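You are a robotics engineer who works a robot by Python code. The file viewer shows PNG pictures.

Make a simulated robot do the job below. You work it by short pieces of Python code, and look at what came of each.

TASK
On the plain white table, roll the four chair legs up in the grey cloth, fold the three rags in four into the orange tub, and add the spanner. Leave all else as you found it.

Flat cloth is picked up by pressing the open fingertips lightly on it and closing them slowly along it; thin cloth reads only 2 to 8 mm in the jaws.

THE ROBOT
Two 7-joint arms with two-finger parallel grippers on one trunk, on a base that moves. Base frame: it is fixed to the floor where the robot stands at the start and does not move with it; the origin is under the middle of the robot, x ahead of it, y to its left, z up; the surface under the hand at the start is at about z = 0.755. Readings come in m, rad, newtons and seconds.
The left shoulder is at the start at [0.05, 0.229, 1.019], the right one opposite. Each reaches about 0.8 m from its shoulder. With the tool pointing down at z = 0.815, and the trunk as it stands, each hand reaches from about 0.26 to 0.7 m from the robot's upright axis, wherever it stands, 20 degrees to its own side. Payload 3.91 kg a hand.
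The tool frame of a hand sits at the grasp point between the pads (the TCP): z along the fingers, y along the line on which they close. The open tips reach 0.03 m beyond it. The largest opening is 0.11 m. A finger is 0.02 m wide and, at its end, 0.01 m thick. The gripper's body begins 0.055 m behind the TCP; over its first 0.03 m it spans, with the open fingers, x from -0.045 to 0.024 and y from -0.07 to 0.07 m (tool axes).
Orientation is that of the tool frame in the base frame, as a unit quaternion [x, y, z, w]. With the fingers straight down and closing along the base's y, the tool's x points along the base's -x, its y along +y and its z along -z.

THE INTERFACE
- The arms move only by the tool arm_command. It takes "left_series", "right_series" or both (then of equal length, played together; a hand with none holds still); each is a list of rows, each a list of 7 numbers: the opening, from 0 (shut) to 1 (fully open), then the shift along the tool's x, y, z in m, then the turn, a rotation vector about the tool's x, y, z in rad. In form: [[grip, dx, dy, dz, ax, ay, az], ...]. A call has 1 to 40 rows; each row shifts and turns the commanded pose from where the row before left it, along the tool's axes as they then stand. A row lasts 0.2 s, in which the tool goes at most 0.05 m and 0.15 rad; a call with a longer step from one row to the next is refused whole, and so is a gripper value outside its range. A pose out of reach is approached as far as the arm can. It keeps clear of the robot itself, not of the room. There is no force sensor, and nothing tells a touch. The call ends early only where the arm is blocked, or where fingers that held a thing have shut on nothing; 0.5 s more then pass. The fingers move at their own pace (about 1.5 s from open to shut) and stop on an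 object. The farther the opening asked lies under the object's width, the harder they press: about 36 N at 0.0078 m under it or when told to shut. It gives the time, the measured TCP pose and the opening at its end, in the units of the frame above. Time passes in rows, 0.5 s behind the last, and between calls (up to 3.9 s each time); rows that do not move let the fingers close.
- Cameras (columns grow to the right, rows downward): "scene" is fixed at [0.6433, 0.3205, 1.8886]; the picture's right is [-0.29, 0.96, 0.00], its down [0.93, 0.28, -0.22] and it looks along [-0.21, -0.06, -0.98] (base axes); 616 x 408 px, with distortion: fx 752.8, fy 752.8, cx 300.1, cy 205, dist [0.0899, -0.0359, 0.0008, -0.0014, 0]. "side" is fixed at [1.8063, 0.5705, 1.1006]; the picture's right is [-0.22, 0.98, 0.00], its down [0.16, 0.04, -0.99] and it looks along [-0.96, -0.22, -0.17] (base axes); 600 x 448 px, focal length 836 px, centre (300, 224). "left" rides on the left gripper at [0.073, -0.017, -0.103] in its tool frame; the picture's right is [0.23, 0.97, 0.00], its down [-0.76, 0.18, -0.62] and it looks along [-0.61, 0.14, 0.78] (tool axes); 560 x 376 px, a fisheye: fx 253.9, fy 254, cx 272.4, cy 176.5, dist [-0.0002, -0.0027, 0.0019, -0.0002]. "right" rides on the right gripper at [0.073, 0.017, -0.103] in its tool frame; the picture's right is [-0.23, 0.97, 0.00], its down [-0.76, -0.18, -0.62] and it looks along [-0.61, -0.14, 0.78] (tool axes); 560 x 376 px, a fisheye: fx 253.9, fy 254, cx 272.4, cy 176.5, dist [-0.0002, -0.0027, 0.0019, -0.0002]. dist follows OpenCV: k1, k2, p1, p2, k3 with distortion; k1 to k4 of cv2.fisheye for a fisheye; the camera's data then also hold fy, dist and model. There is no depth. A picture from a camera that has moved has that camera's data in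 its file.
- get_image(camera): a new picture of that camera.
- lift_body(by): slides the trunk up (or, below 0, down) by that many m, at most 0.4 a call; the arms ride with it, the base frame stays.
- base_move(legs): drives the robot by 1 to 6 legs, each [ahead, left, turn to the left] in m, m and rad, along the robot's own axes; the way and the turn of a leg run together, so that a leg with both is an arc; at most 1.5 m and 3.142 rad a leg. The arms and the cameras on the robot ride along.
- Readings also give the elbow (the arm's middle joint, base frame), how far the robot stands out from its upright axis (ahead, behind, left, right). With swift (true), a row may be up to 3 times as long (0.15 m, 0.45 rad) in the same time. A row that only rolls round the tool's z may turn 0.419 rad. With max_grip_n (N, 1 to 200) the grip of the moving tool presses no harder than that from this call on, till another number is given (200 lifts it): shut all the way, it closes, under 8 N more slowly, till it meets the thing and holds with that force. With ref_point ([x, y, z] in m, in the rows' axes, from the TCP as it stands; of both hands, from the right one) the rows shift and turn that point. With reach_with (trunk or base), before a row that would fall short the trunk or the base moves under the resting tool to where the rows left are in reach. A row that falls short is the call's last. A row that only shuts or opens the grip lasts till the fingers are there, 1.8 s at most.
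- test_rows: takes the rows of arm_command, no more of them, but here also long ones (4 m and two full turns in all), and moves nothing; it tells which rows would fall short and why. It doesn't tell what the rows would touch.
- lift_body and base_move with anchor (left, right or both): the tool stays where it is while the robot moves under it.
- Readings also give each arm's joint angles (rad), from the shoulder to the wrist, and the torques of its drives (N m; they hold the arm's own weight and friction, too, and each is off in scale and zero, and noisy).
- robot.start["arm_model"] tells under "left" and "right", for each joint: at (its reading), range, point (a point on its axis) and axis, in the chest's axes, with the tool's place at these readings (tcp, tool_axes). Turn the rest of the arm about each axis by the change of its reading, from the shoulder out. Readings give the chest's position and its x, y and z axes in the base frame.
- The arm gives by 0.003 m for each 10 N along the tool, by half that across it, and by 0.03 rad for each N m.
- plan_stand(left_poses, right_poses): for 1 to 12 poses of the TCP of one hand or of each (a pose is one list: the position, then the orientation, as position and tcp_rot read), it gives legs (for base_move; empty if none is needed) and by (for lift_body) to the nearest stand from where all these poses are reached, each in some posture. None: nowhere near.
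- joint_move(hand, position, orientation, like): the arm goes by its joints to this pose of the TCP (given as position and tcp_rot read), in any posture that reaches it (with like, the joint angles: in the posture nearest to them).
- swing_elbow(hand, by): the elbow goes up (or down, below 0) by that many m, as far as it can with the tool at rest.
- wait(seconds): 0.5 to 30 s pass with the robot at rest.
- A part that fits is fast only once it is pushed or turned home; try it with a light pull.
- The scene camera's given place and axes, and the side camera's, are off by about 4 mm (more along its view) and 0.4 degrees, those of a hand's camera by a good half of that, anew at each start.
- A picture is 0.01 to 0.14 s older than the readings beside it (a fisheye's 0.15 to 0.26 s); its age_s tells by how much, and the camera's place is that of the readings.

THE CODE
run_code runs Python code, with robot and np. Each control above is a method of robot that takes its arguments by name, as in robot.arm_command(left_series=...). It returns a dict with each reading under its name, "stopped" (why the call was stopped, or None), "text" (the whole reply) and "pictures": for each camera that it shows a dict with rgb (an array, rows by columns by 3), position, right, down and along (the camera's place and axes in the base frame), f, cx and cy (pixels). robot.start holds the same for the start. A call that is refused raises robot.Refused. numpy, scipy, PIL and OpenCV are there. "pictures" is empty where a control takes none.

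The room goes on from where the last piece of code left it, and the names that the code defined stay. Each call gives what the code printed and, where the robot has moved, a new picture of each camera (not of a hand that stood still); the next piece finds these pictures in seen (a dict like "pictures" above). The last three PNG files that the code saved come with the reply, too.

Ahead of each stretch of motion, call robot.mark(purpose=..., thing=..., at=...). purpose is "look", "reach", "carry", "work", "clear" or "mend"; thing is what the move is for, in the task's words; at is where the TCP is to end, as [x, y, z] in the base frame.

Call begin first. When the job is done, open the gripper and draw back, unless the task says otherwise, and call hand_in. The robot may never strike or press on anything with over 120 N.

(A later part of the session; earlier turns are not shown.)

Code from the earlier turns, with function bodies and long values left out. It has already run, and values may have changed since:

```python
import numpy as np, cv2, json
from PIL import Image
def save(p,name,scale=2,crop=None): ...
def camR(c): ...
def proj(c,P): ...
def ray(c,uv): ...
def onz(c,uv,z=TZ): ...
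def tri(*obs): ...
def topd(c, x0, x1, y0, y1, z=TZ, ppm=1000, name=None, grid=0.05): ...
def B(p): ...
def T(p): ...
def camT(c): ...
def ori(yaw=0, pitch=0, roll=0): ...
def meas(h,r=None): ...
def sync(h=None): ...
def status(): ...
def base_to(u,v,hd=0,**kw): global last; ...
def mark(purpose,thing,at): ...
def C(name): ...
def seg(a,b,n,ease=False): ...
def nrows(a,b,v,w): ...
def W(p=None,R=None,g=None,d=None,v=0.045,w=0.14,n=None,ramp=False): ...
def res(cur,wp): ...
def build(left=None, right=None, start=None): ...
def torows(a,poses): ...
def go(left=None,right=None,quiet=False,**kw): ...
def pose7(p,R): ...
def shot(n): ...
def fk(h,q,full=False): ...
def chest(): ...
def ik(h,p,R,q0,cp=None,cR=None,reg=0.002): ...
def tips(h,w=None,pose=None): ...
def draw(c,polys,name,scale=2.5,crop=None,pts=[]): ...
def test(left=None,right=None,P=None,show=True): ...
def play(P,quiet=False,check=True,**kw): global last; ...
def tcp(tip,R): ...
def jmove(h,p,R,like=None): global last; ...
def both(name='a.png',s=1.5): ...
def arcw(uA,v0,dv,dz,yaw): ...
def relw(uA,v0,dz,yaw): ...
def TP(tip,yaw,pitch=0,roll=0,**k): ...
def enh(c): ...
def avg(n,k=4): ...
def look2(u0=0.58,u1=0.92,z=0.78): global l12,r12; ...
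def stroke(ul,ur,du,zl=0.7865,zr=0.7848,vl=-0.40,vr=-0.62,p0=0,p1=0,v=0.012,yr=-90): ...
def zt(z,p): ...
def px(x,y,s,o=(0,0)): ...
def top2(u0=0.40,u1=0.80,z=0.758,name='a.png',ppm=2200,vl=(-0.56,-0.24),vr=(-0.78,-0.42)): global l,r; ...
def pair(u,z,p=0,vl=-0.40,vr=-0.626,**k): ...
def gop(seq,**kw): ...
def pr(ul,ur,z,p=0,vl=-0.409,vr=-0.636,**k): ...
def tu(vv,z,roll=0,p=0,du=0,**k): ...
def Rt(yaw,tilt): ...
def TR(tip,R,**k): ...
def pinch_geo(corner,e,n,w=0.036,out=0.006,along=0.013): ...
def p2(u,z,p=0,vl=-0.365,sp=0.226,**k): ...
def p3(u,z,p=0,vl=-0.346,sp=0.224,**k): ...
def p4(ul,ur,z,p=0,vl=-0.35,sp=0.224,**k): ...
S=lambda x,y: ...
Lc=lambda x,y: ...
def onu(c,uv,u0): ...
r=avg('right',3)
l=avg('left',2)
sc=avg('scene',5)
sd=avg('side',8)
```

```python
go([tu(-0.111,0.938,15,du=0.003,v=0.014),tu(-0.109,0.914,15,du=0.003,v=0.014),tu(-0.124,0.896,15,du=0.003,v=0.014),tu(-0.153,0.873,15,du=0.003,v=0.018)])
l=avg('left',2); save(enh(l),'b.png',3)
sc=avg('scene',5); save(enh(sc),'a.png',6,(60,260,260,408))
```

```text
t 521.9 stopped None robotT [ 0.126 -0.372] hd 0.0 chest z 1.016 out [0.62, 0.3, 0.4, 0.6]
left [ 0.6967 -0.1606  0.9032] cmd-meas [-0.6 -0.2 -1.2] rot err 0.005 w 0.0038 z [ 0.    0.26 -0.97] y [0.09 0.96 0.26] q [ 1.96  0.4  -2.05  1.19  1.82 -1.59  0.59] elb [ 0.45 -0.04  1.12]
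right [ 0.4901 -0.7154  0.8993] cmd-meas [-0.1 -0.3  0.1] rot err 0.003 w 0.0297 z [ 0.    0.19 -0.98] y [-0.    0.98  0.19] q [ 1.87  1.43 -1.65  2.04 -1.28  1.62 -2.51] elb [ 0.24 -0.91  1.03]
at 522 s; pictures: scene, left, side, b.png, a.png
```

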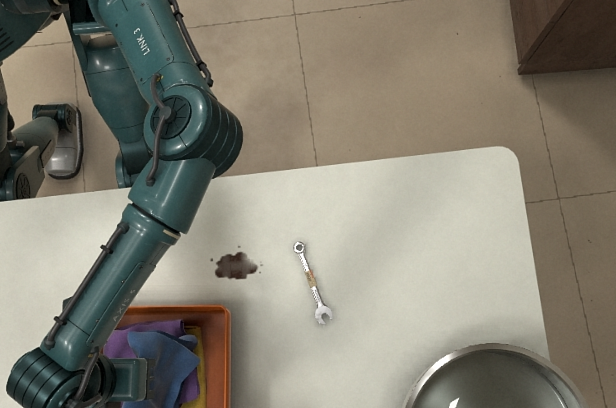

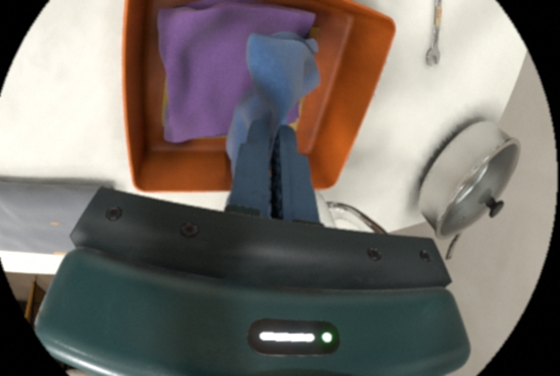

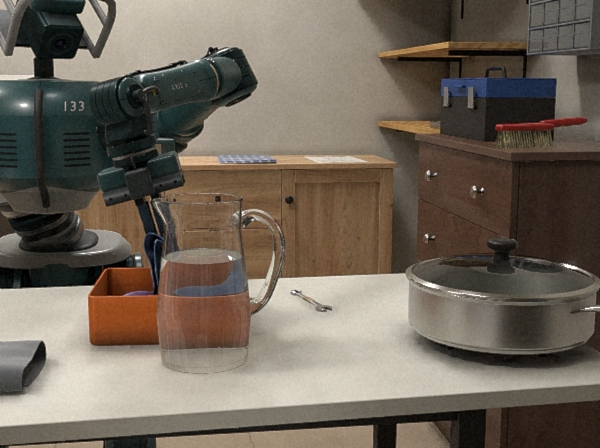

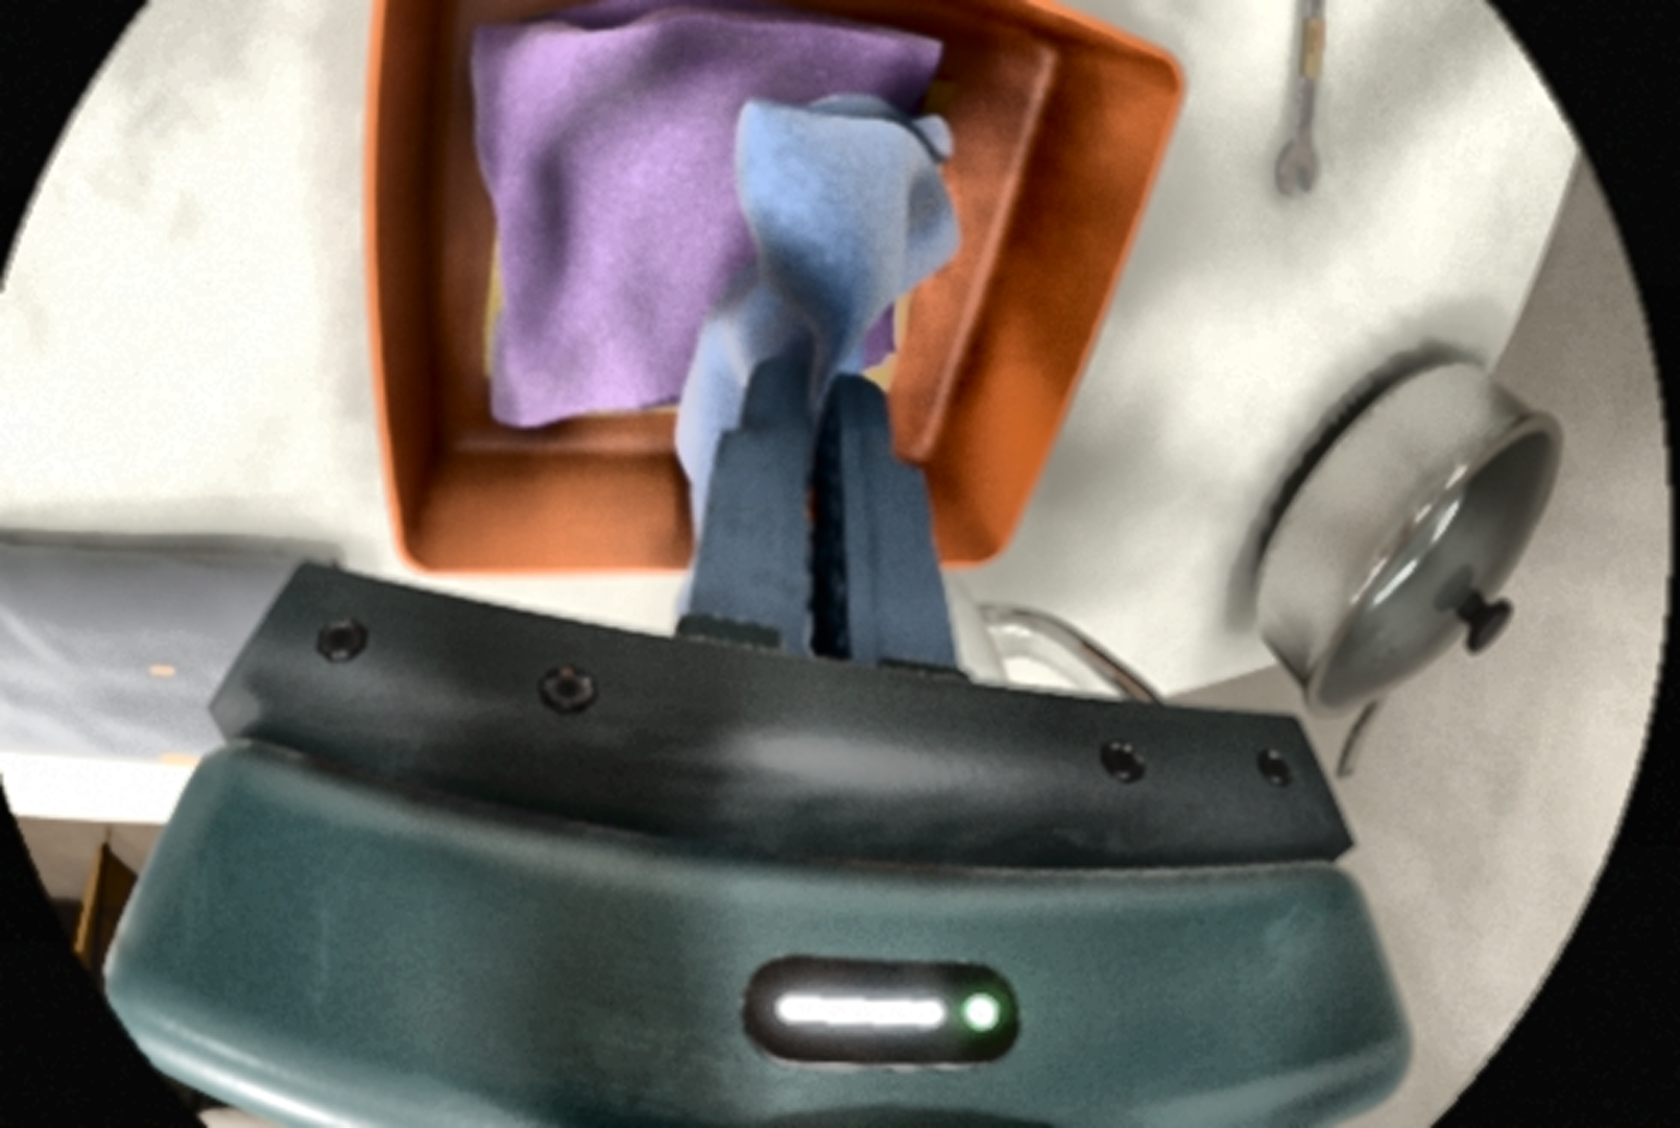

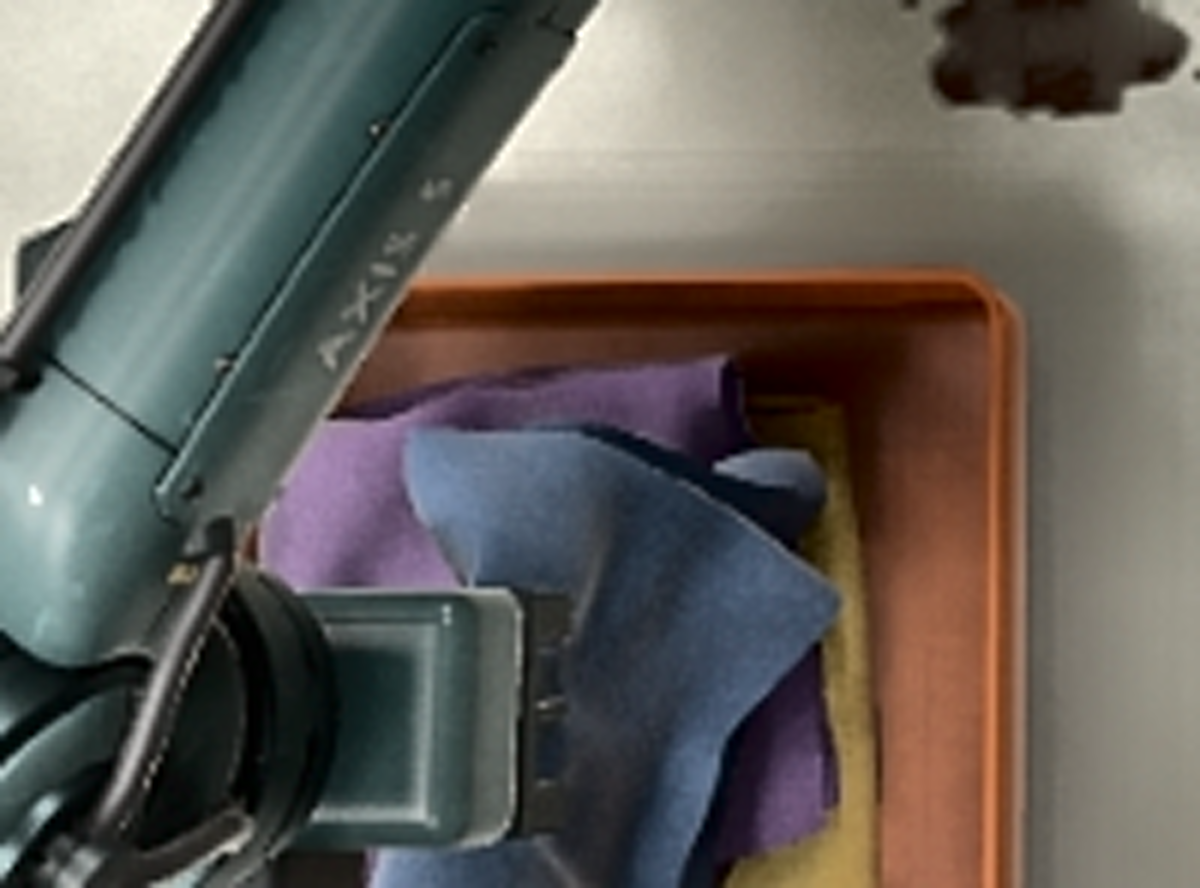

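```python
l=avg('left',5); sd=avg('side',8); sc=avg('scene',6)
im=np.array(Image.fromarray(enh(l)['rgb']).crop((190,10,350,230)).resize((960,1320),Image.BICUBIC))
for v in (-0.09,-0.11,-0.13,-0.15,-0.17,-0.19):
    pts=[((proj(l,np.array([u,v,0.778]))-[190,10]+.5)*6) for u in np.arange(0.63,0.771,0.02)]
    for p in pts: cv2.circle(im,tuple(int(x) for x in p),3,(255,255,0),-1)
    cv2.putText(im,'%.2f'%v,tuple(int(x) for x in pts[0]-[20,8]),0,0.5,(0,255,0),1)
Image.fromarray(im).save('a.png')
save(enh(sd),'c.png',12,(115,220,200,305))
im=np.array(Image.fromarray(enh(sc)['rgb']).crop((100,310,230,408)).resize((1170,882),Image.BICUBIC))
for v in (-0.09,-0.11,-0.13,-0.15,-0.17,-0.19):
    pts=[((proj(sc,np.array([u,v,0.778]))-[100,310]+.5)*9) for u in np.arange(0.63,0.771,0.02)]
    for p in pts: cv2.circle(im,tuple(int(x) for x in p),3,(255,255,0),-1)
    cv2.putText(im,'%.2f'%v,tuple(int(x) for x in pts[0]-[20,8]),0,0.5,(0,255,0),1)
Image.fromarray(im).save('b.png')
```

```text
at 522 s; pictures: a.png, c.png, b.png
```

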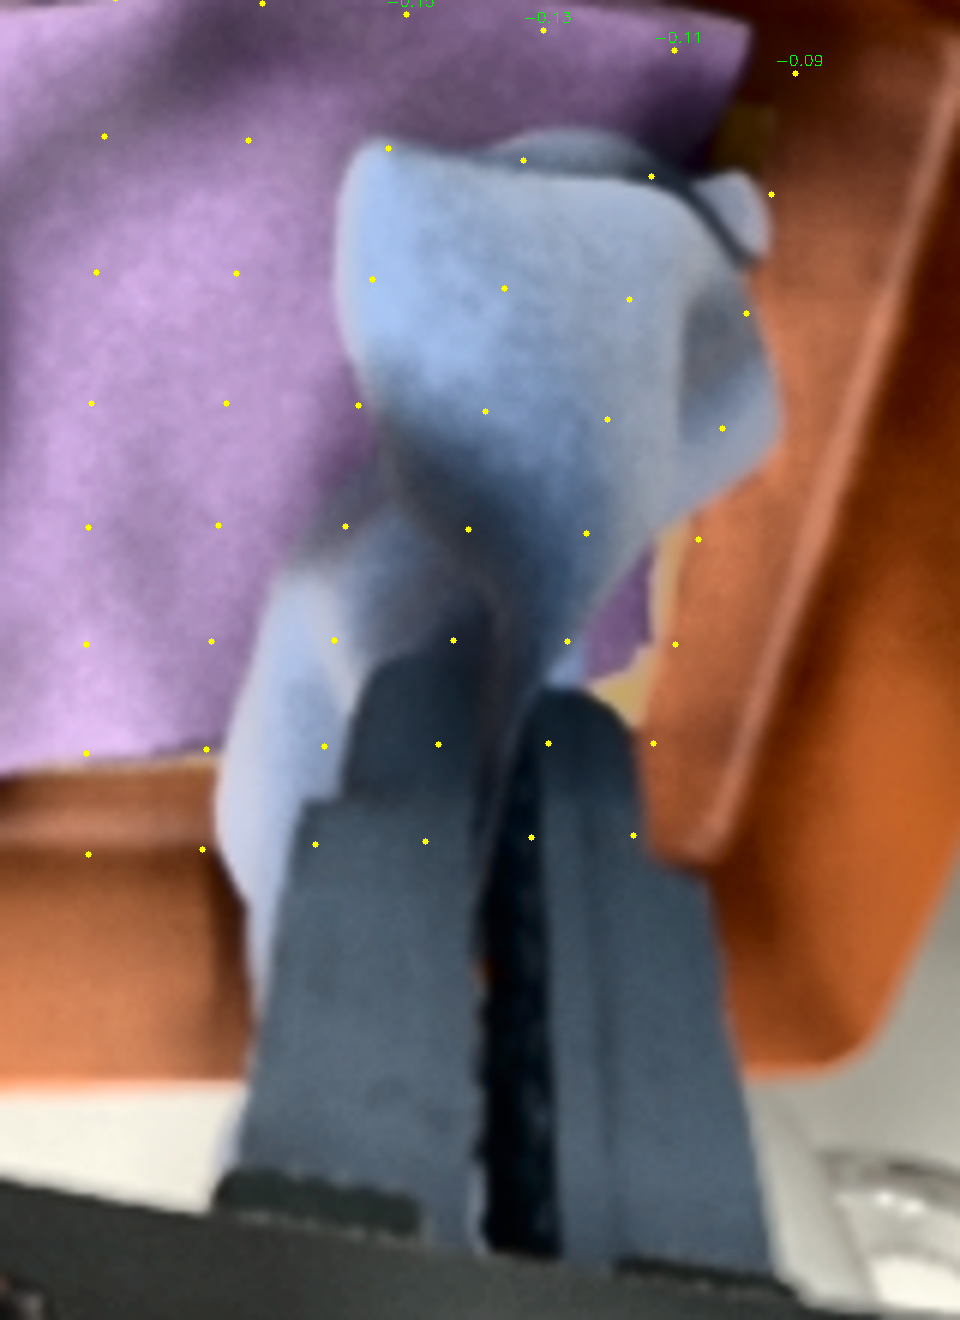

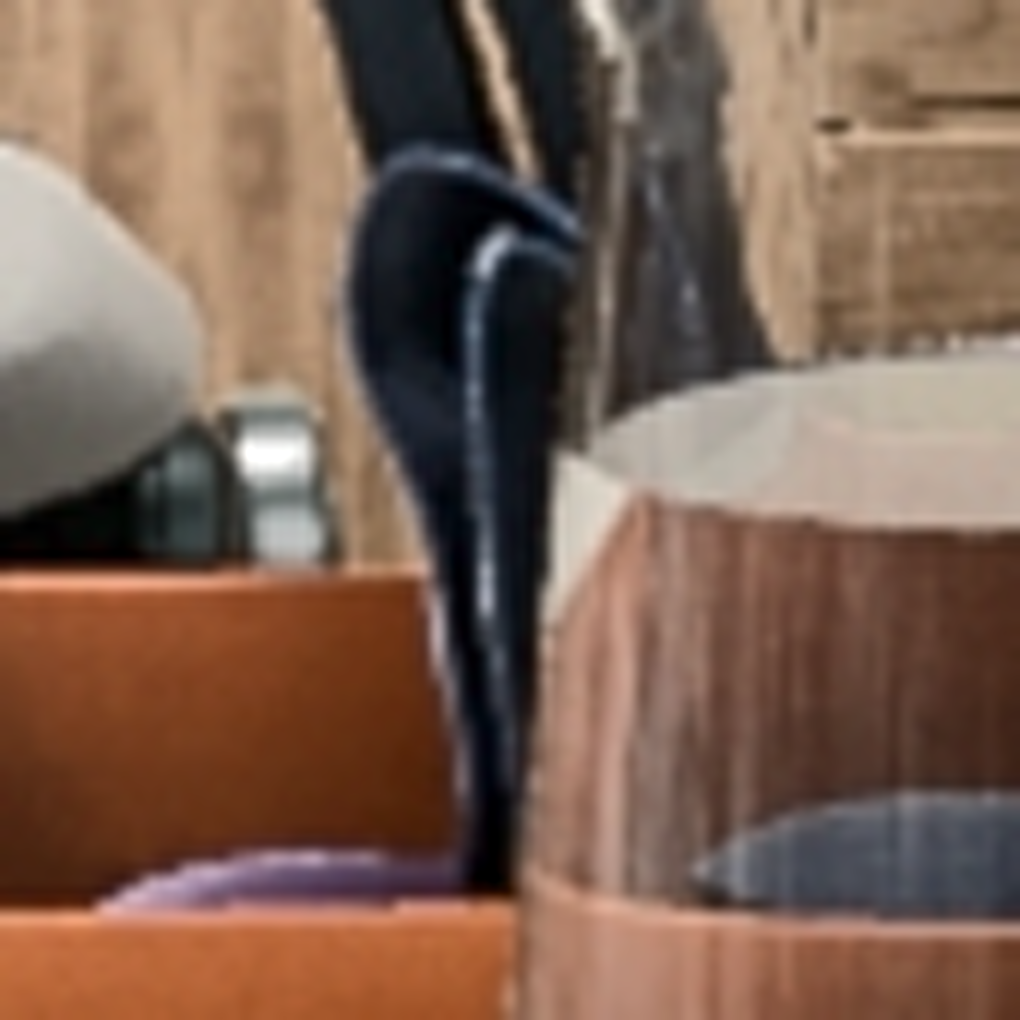

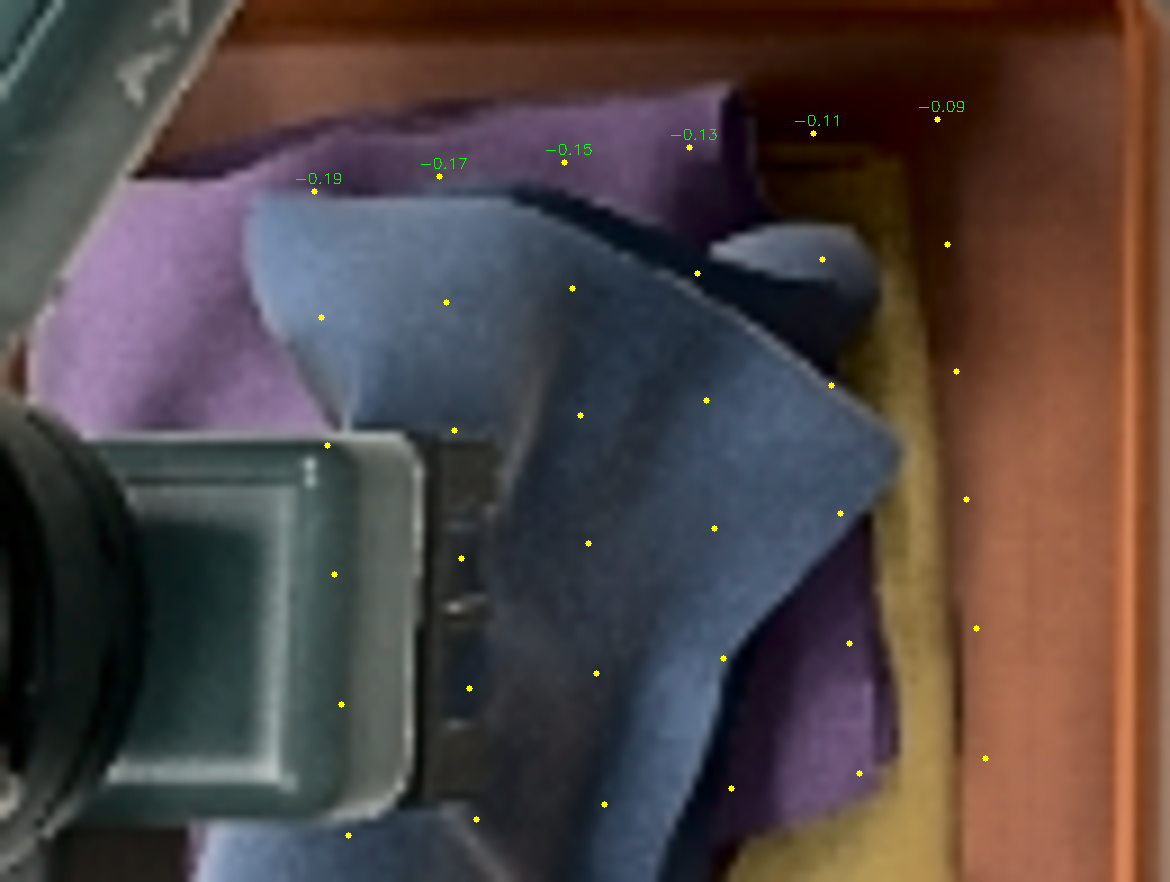

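```python
for nm,p in (('outer top',(160,20)),('inner top',(220,85)),('L2 end',(195,870)),('L2b',(240,820)),('L3',(320,790)),('L1',(160,700)),('L4',(340,540)),('L4 corner',(420,460))): print(nm,onu(sd,px(*p,8,(0,160)),0.685).round(3))
print('near top-half corner',onu(sd,px(578,650,8,(0,160)),0.60).round(3))
for nm,p in (('outer top',(430,150)),('inner top',(500,230)),('L2 rim',(520,890)),('L1 rim',(465,850))): print(nm,onu(sd,px(*p,12,(115,220)),0.75).round(3))
print(tri((l,px(780,430,6,(190,10))),(sc,px(905,455,9,(100,310)))))
print(tri((l,px(765,200,6,(190,10))),(sc,px(875,260,9,(100,310)))))
print(tri((l,px(375,140,6,(190,10))),(sc,px(250,195,9,(100,310)))))
```

```text
outer top [ 0.685 -0.355  0.993]
inner top [ 0.685 -0.346  0.982]
L2 end [ 0.685 -0.357  0.844]
L2b [ 0.685 -0.349  0.852]
L3 [ 0.685 -0.335  0.857]
L1 [ 0.685 -0.361  0.874]
L4 [ 0.685 -0.33   0.902]
L4 corner [ 0.685 -0.316  0.915]
near top-half corner [ 0.6   -0.298  0.865]
outer top [ 0.75  -0.181  0.901]
inner top [ 0.75  -0.174  0.892]
L2 rim [ 0.75  -0.174  0.815]
L1 rim [ 0.75 -0.18  0.82]
(array([ 0.68187993, -0.09502666,  0.80629417]), [0.0012336668012577887, 0.001232173214345848])
(array([ 0.65056067, -0.09908446,  0.79450354]), [0.0015999888618836303, 0.001598951144454426])
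(array([ 0.6368975 , -0.17532529,  0.88954341]), [0.0014783441814929252, 0.0014773798767657089])
at 522 s; pictures: none, as the robot has not moved
```

```python
def tuy(vv,z,roll,yaw,du=0,**k): return TP([0.693+du+0.09*(vv+0.155),vv,z],yaw,0,roll,**k)
mark('mend','blue rag',[0.695,-0.13,0.89])
go([tuy(-0.128,0.897,14,-3,0.002,v=0.018),tuy(-0.10,0.908,12,1,0.0,v=0.015),tuy(-0.074,0.909,11,4,-0.002,v=0.012),tuy(-0.078,0.897,13,4,-0.002,v=0.008),tuy(-0.097,0.880,15,3,-0.002,v=0.012),tuy(-0.122,0.86,15,1,-0.002,v=0.015)])
l=avg('left',2); save(enh(l),'b.png',3)
sc=avg('scene',5); save(enh(sc),'a.png',6,(60,260,260,408))
```

```text
t 526.0 stopped None robotT [ 0.126 -0.372] hd 0.0 chest z 1.0169 out [0.61, 0.3, 0.42, 0.6]
left [ 0.6943 -0.1298  0.8901] cmd-meas [-0.4  0.1 -1.1] rot err 0.006 w 0.0038 z [ 0.    0.26 -0.97] y [-0.01  0.97  0.26] q [ 1.97  0.47 -2.09  1.24  1.8  -1.55  0.66] elb [ 0.44 -0.02  1.12]
right [ 0.4901 -0.7154  0.8993] cmd-meas [-0.1 -0.3  0.1] rot err 0.003 w 0.0297 z [ 0.    0.19 -0.98] y [-0.    0.98  0.19] q [ 1.86  1.43 -1.65  2.04 -1.28  1.62 -2.51] elb [ 0.24 -0.91  1.03]
at 526 s; pictures: scene, left, side, b.png, a.png
```

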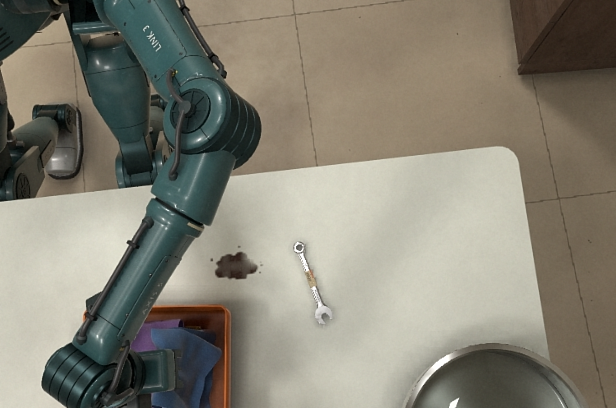

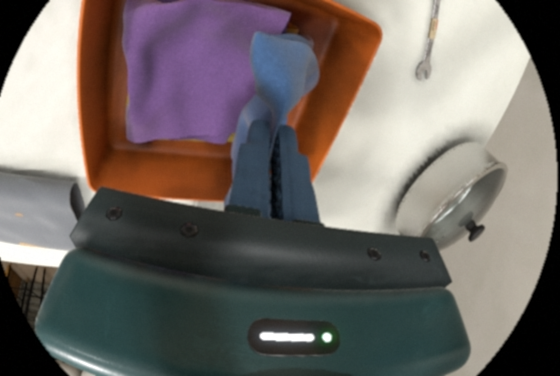

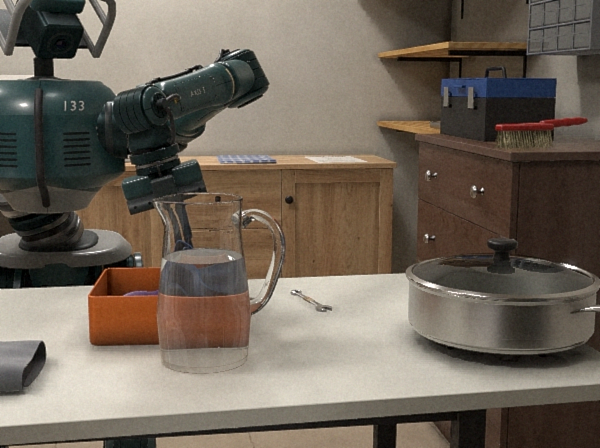

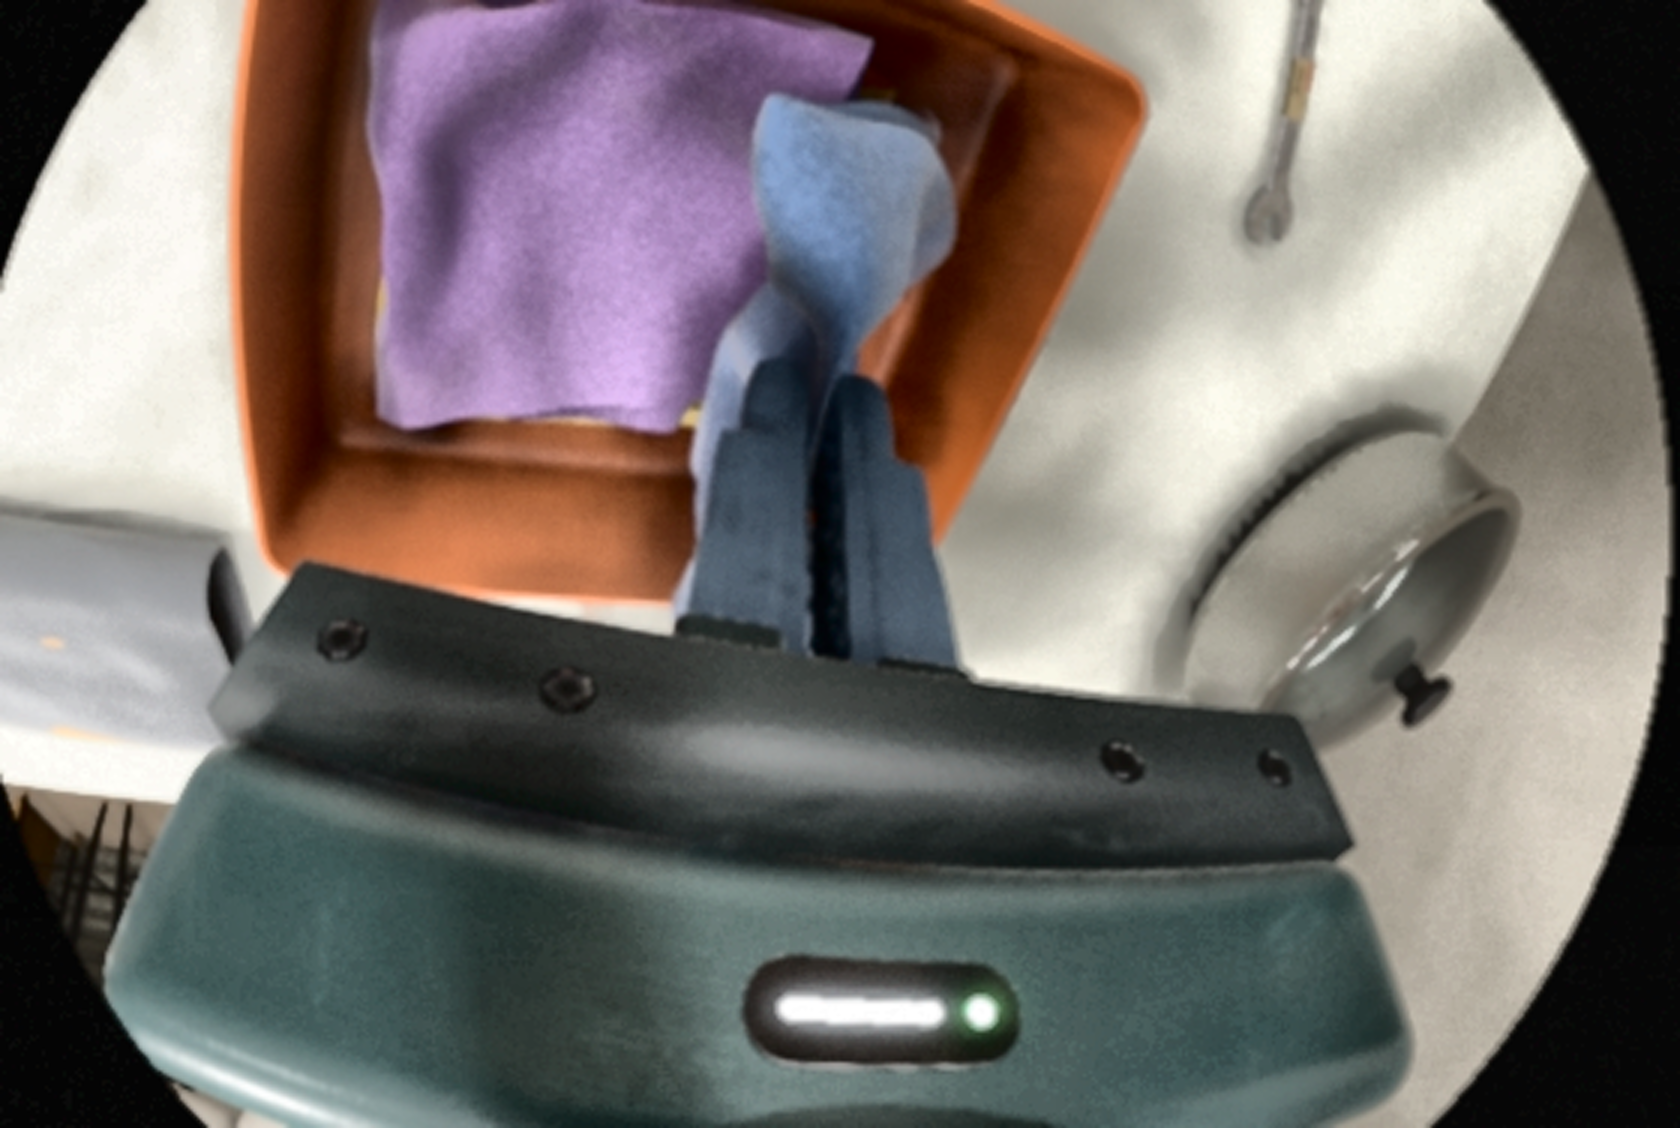

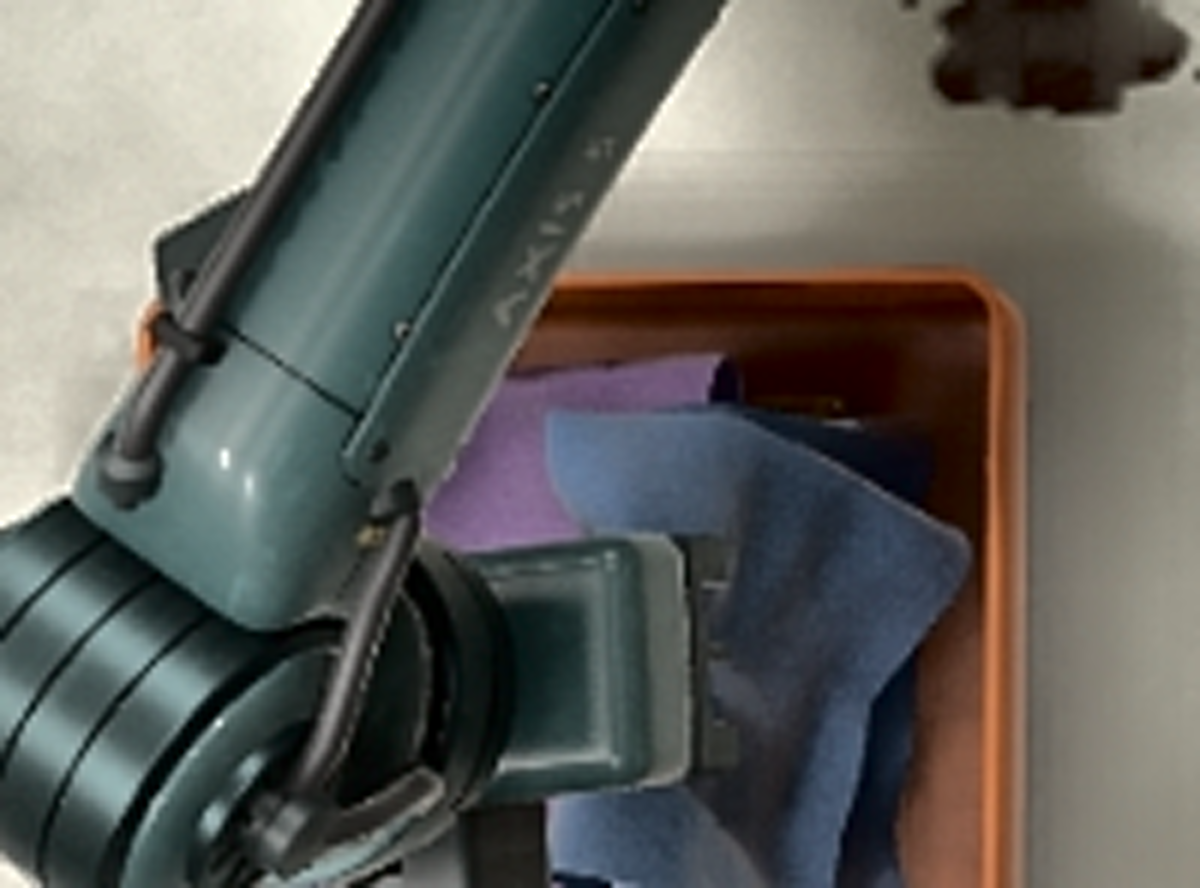

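```python
mark('carry','blue rag',[0.688,-0.205,0.825])
go([tuy(-0.155,0.838,15,-1,-0.002,v=0.018),tuy(-0.184,0.813,14,-3,-0.001,v=0.015),tuy(-0.194,0.797,11,-4,0.0,v=0.01)])
l=avg('left',2); save(enh(l),'b.png',3)
sc=avg('scene',5); save(enh(sc),'a.png',6,(60,260,260,408))
sd=avg('side',6); save(enh(sd),'c.png',10,(80,230,180,310))
```

```text
t 528.4 stopped None robotT [ 0.126 -0.372] hd 0.0 chest z 1.0167 out [0.61, 0.3, 0.39, 0.6]
left [ 0.6904 -0.1991  0.8274] cmd-meas [-0.9 -0.7 -1. ] rot err 0.002 w 0.0038 z [-0.    0.19 -0.98] y [0.07 0.98 0.19] q [ 1.84  0.37 -2.06  1.23  1.81 -1.44  0.71] elb [ 0.47 -0.05  1.09]
right [ 0.4899 -0.7156  0.8991] cmd-meas [ 0.1 -0.2  0.3] rot err 0.003 w 0.0297 z [ 0.    0.19 -0.98] y [-0.    0.98  0.19] q [ 1.86  1.43 -1.65  2.04 -1.28  1.62 -2.51] elb [ 0.24 -0.91  1.03]
at 528 s; pictures: scene, left, side, b.png, a.png, c.png
```

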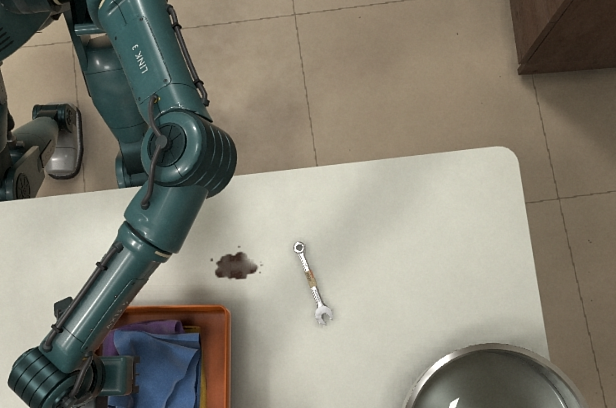

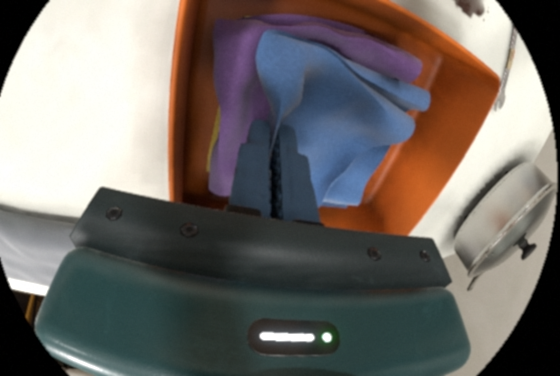

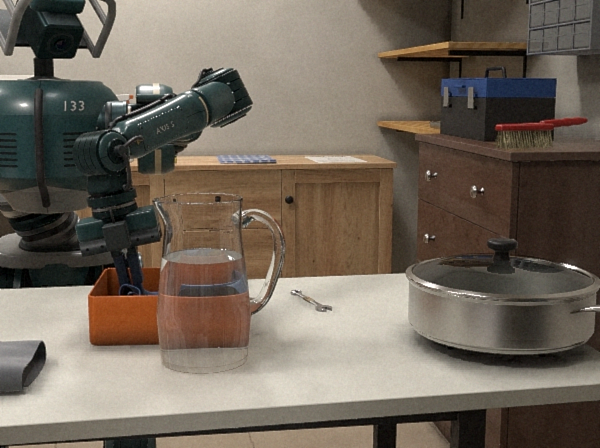

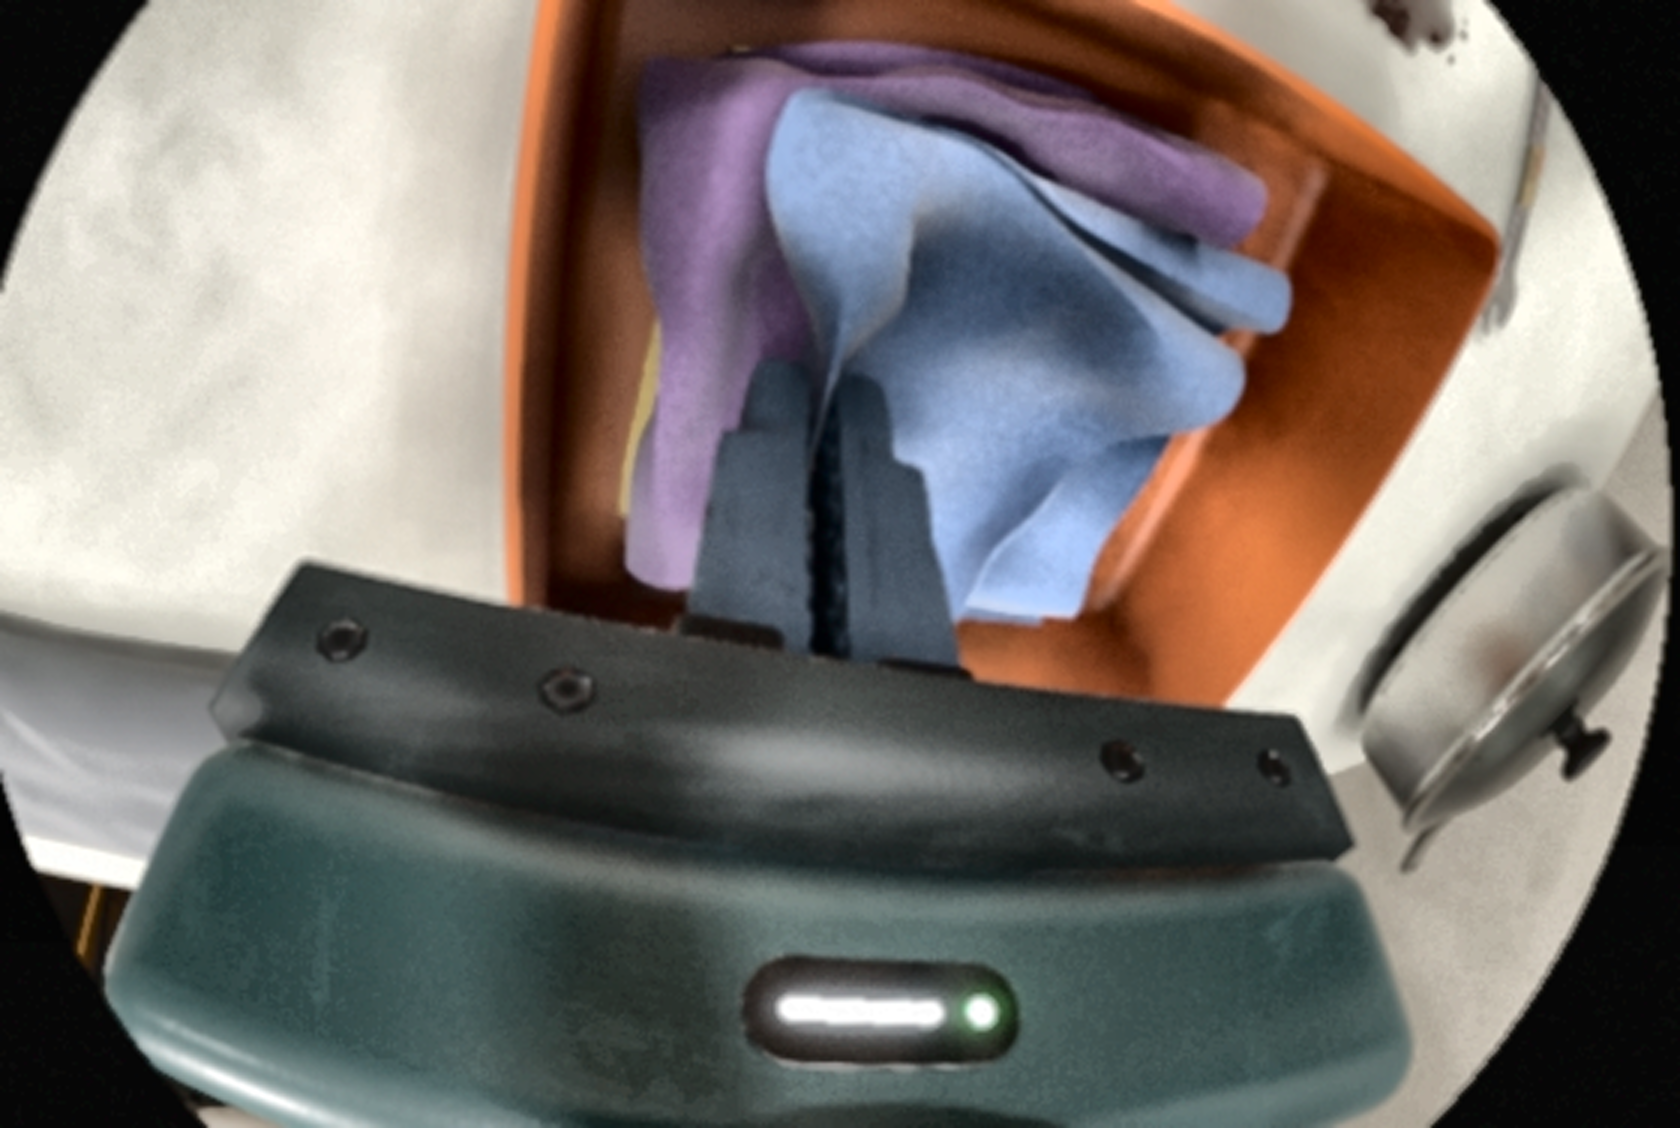

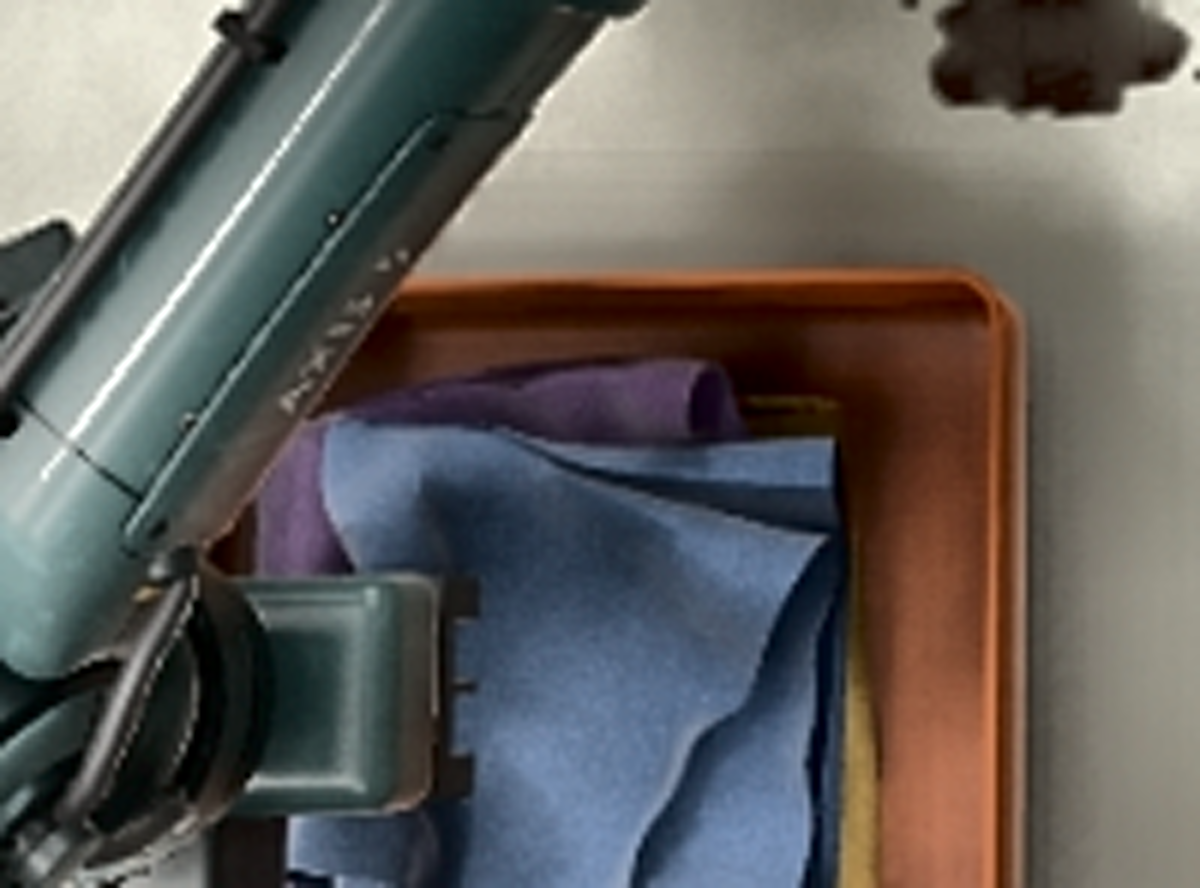

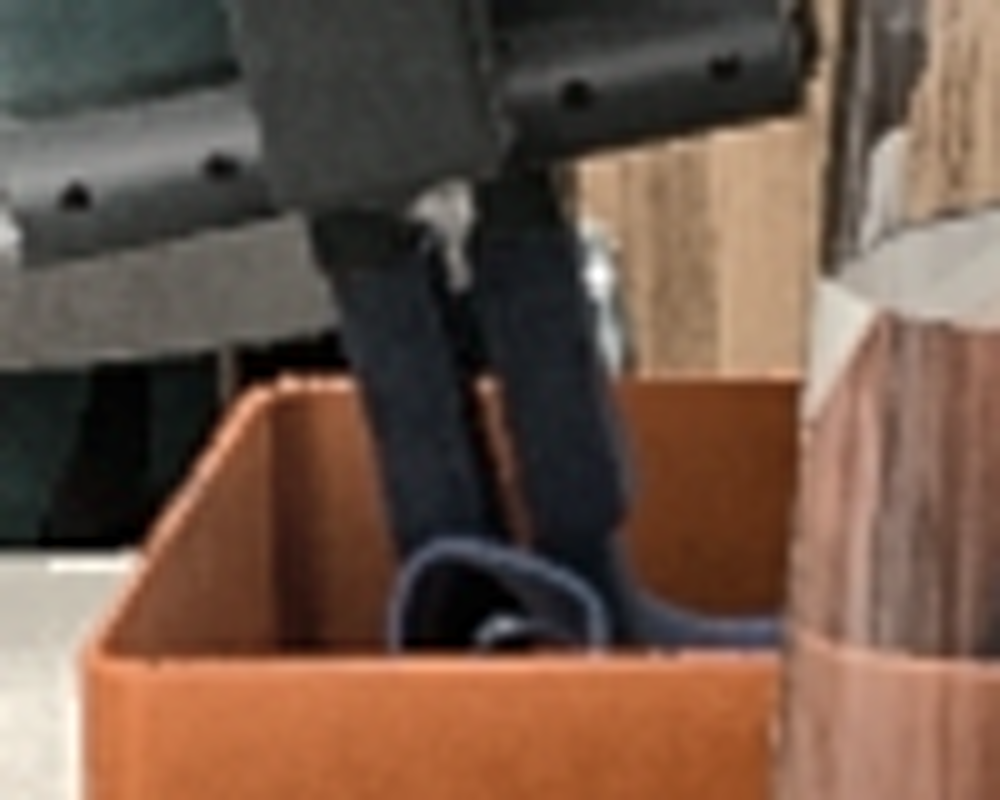

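```python
mark('clear','blue rag',[0.68,-0.17,0.90])
go([tuy(-0.181,0.791,10,-3,0.0,v=0.008),tuy(-0.196,0.789,3,-4,0.0,g=0.036/0.11,n=4,ramp=True),tuy(-0.197,0.81,0,-5,0.0,v=0.015),tuy(-0.175,0.87,0,-5,-0.004,v=0.035)])
l=avg('left',3); save(enh(l),'b.png',3)
topd(l,0.59,0.80,-0.28,-0.04,z=0.79,ppm=4000,grid=0.02,name='c.png')
sc=avg('scene',5); save(enh(sc),'a.png',6,(60,260,260,408))
```

```text
t 531.3 stopped None robotT [ 0.126 -0.372] hd 0.0 chest z 1.0173 out [0.61, 0.3, 0.44, 0.6]
left [ 0.688  -0.1742  0.9008] cmd-meas [-0.8 -0.8 -0.8] rot err 0.003 w 0.0358 z [-0.  0. -1.] y [0.09 1.   0.  ] q [ 1.93  0.52 -1.95  1.26  1.93 -1.49  0.58] elb [ 0.44 -0.    1.11]
right [ 0.4901 -0.7155  0.8993] cmd-meas [-0.1 -0.2  0.1] rot err 0.003 w 0.0297 z [ 0.    0.19 -0.98] y [-0.    0.98  0.19] q [ 1.86  1.43 -1.66  2.04 -1.28  1.62 -2.51] elb [ 0.24 -0.91  1.03]
at 531 s; pictures: scene, left, side, b.png, c.png, a.png
```

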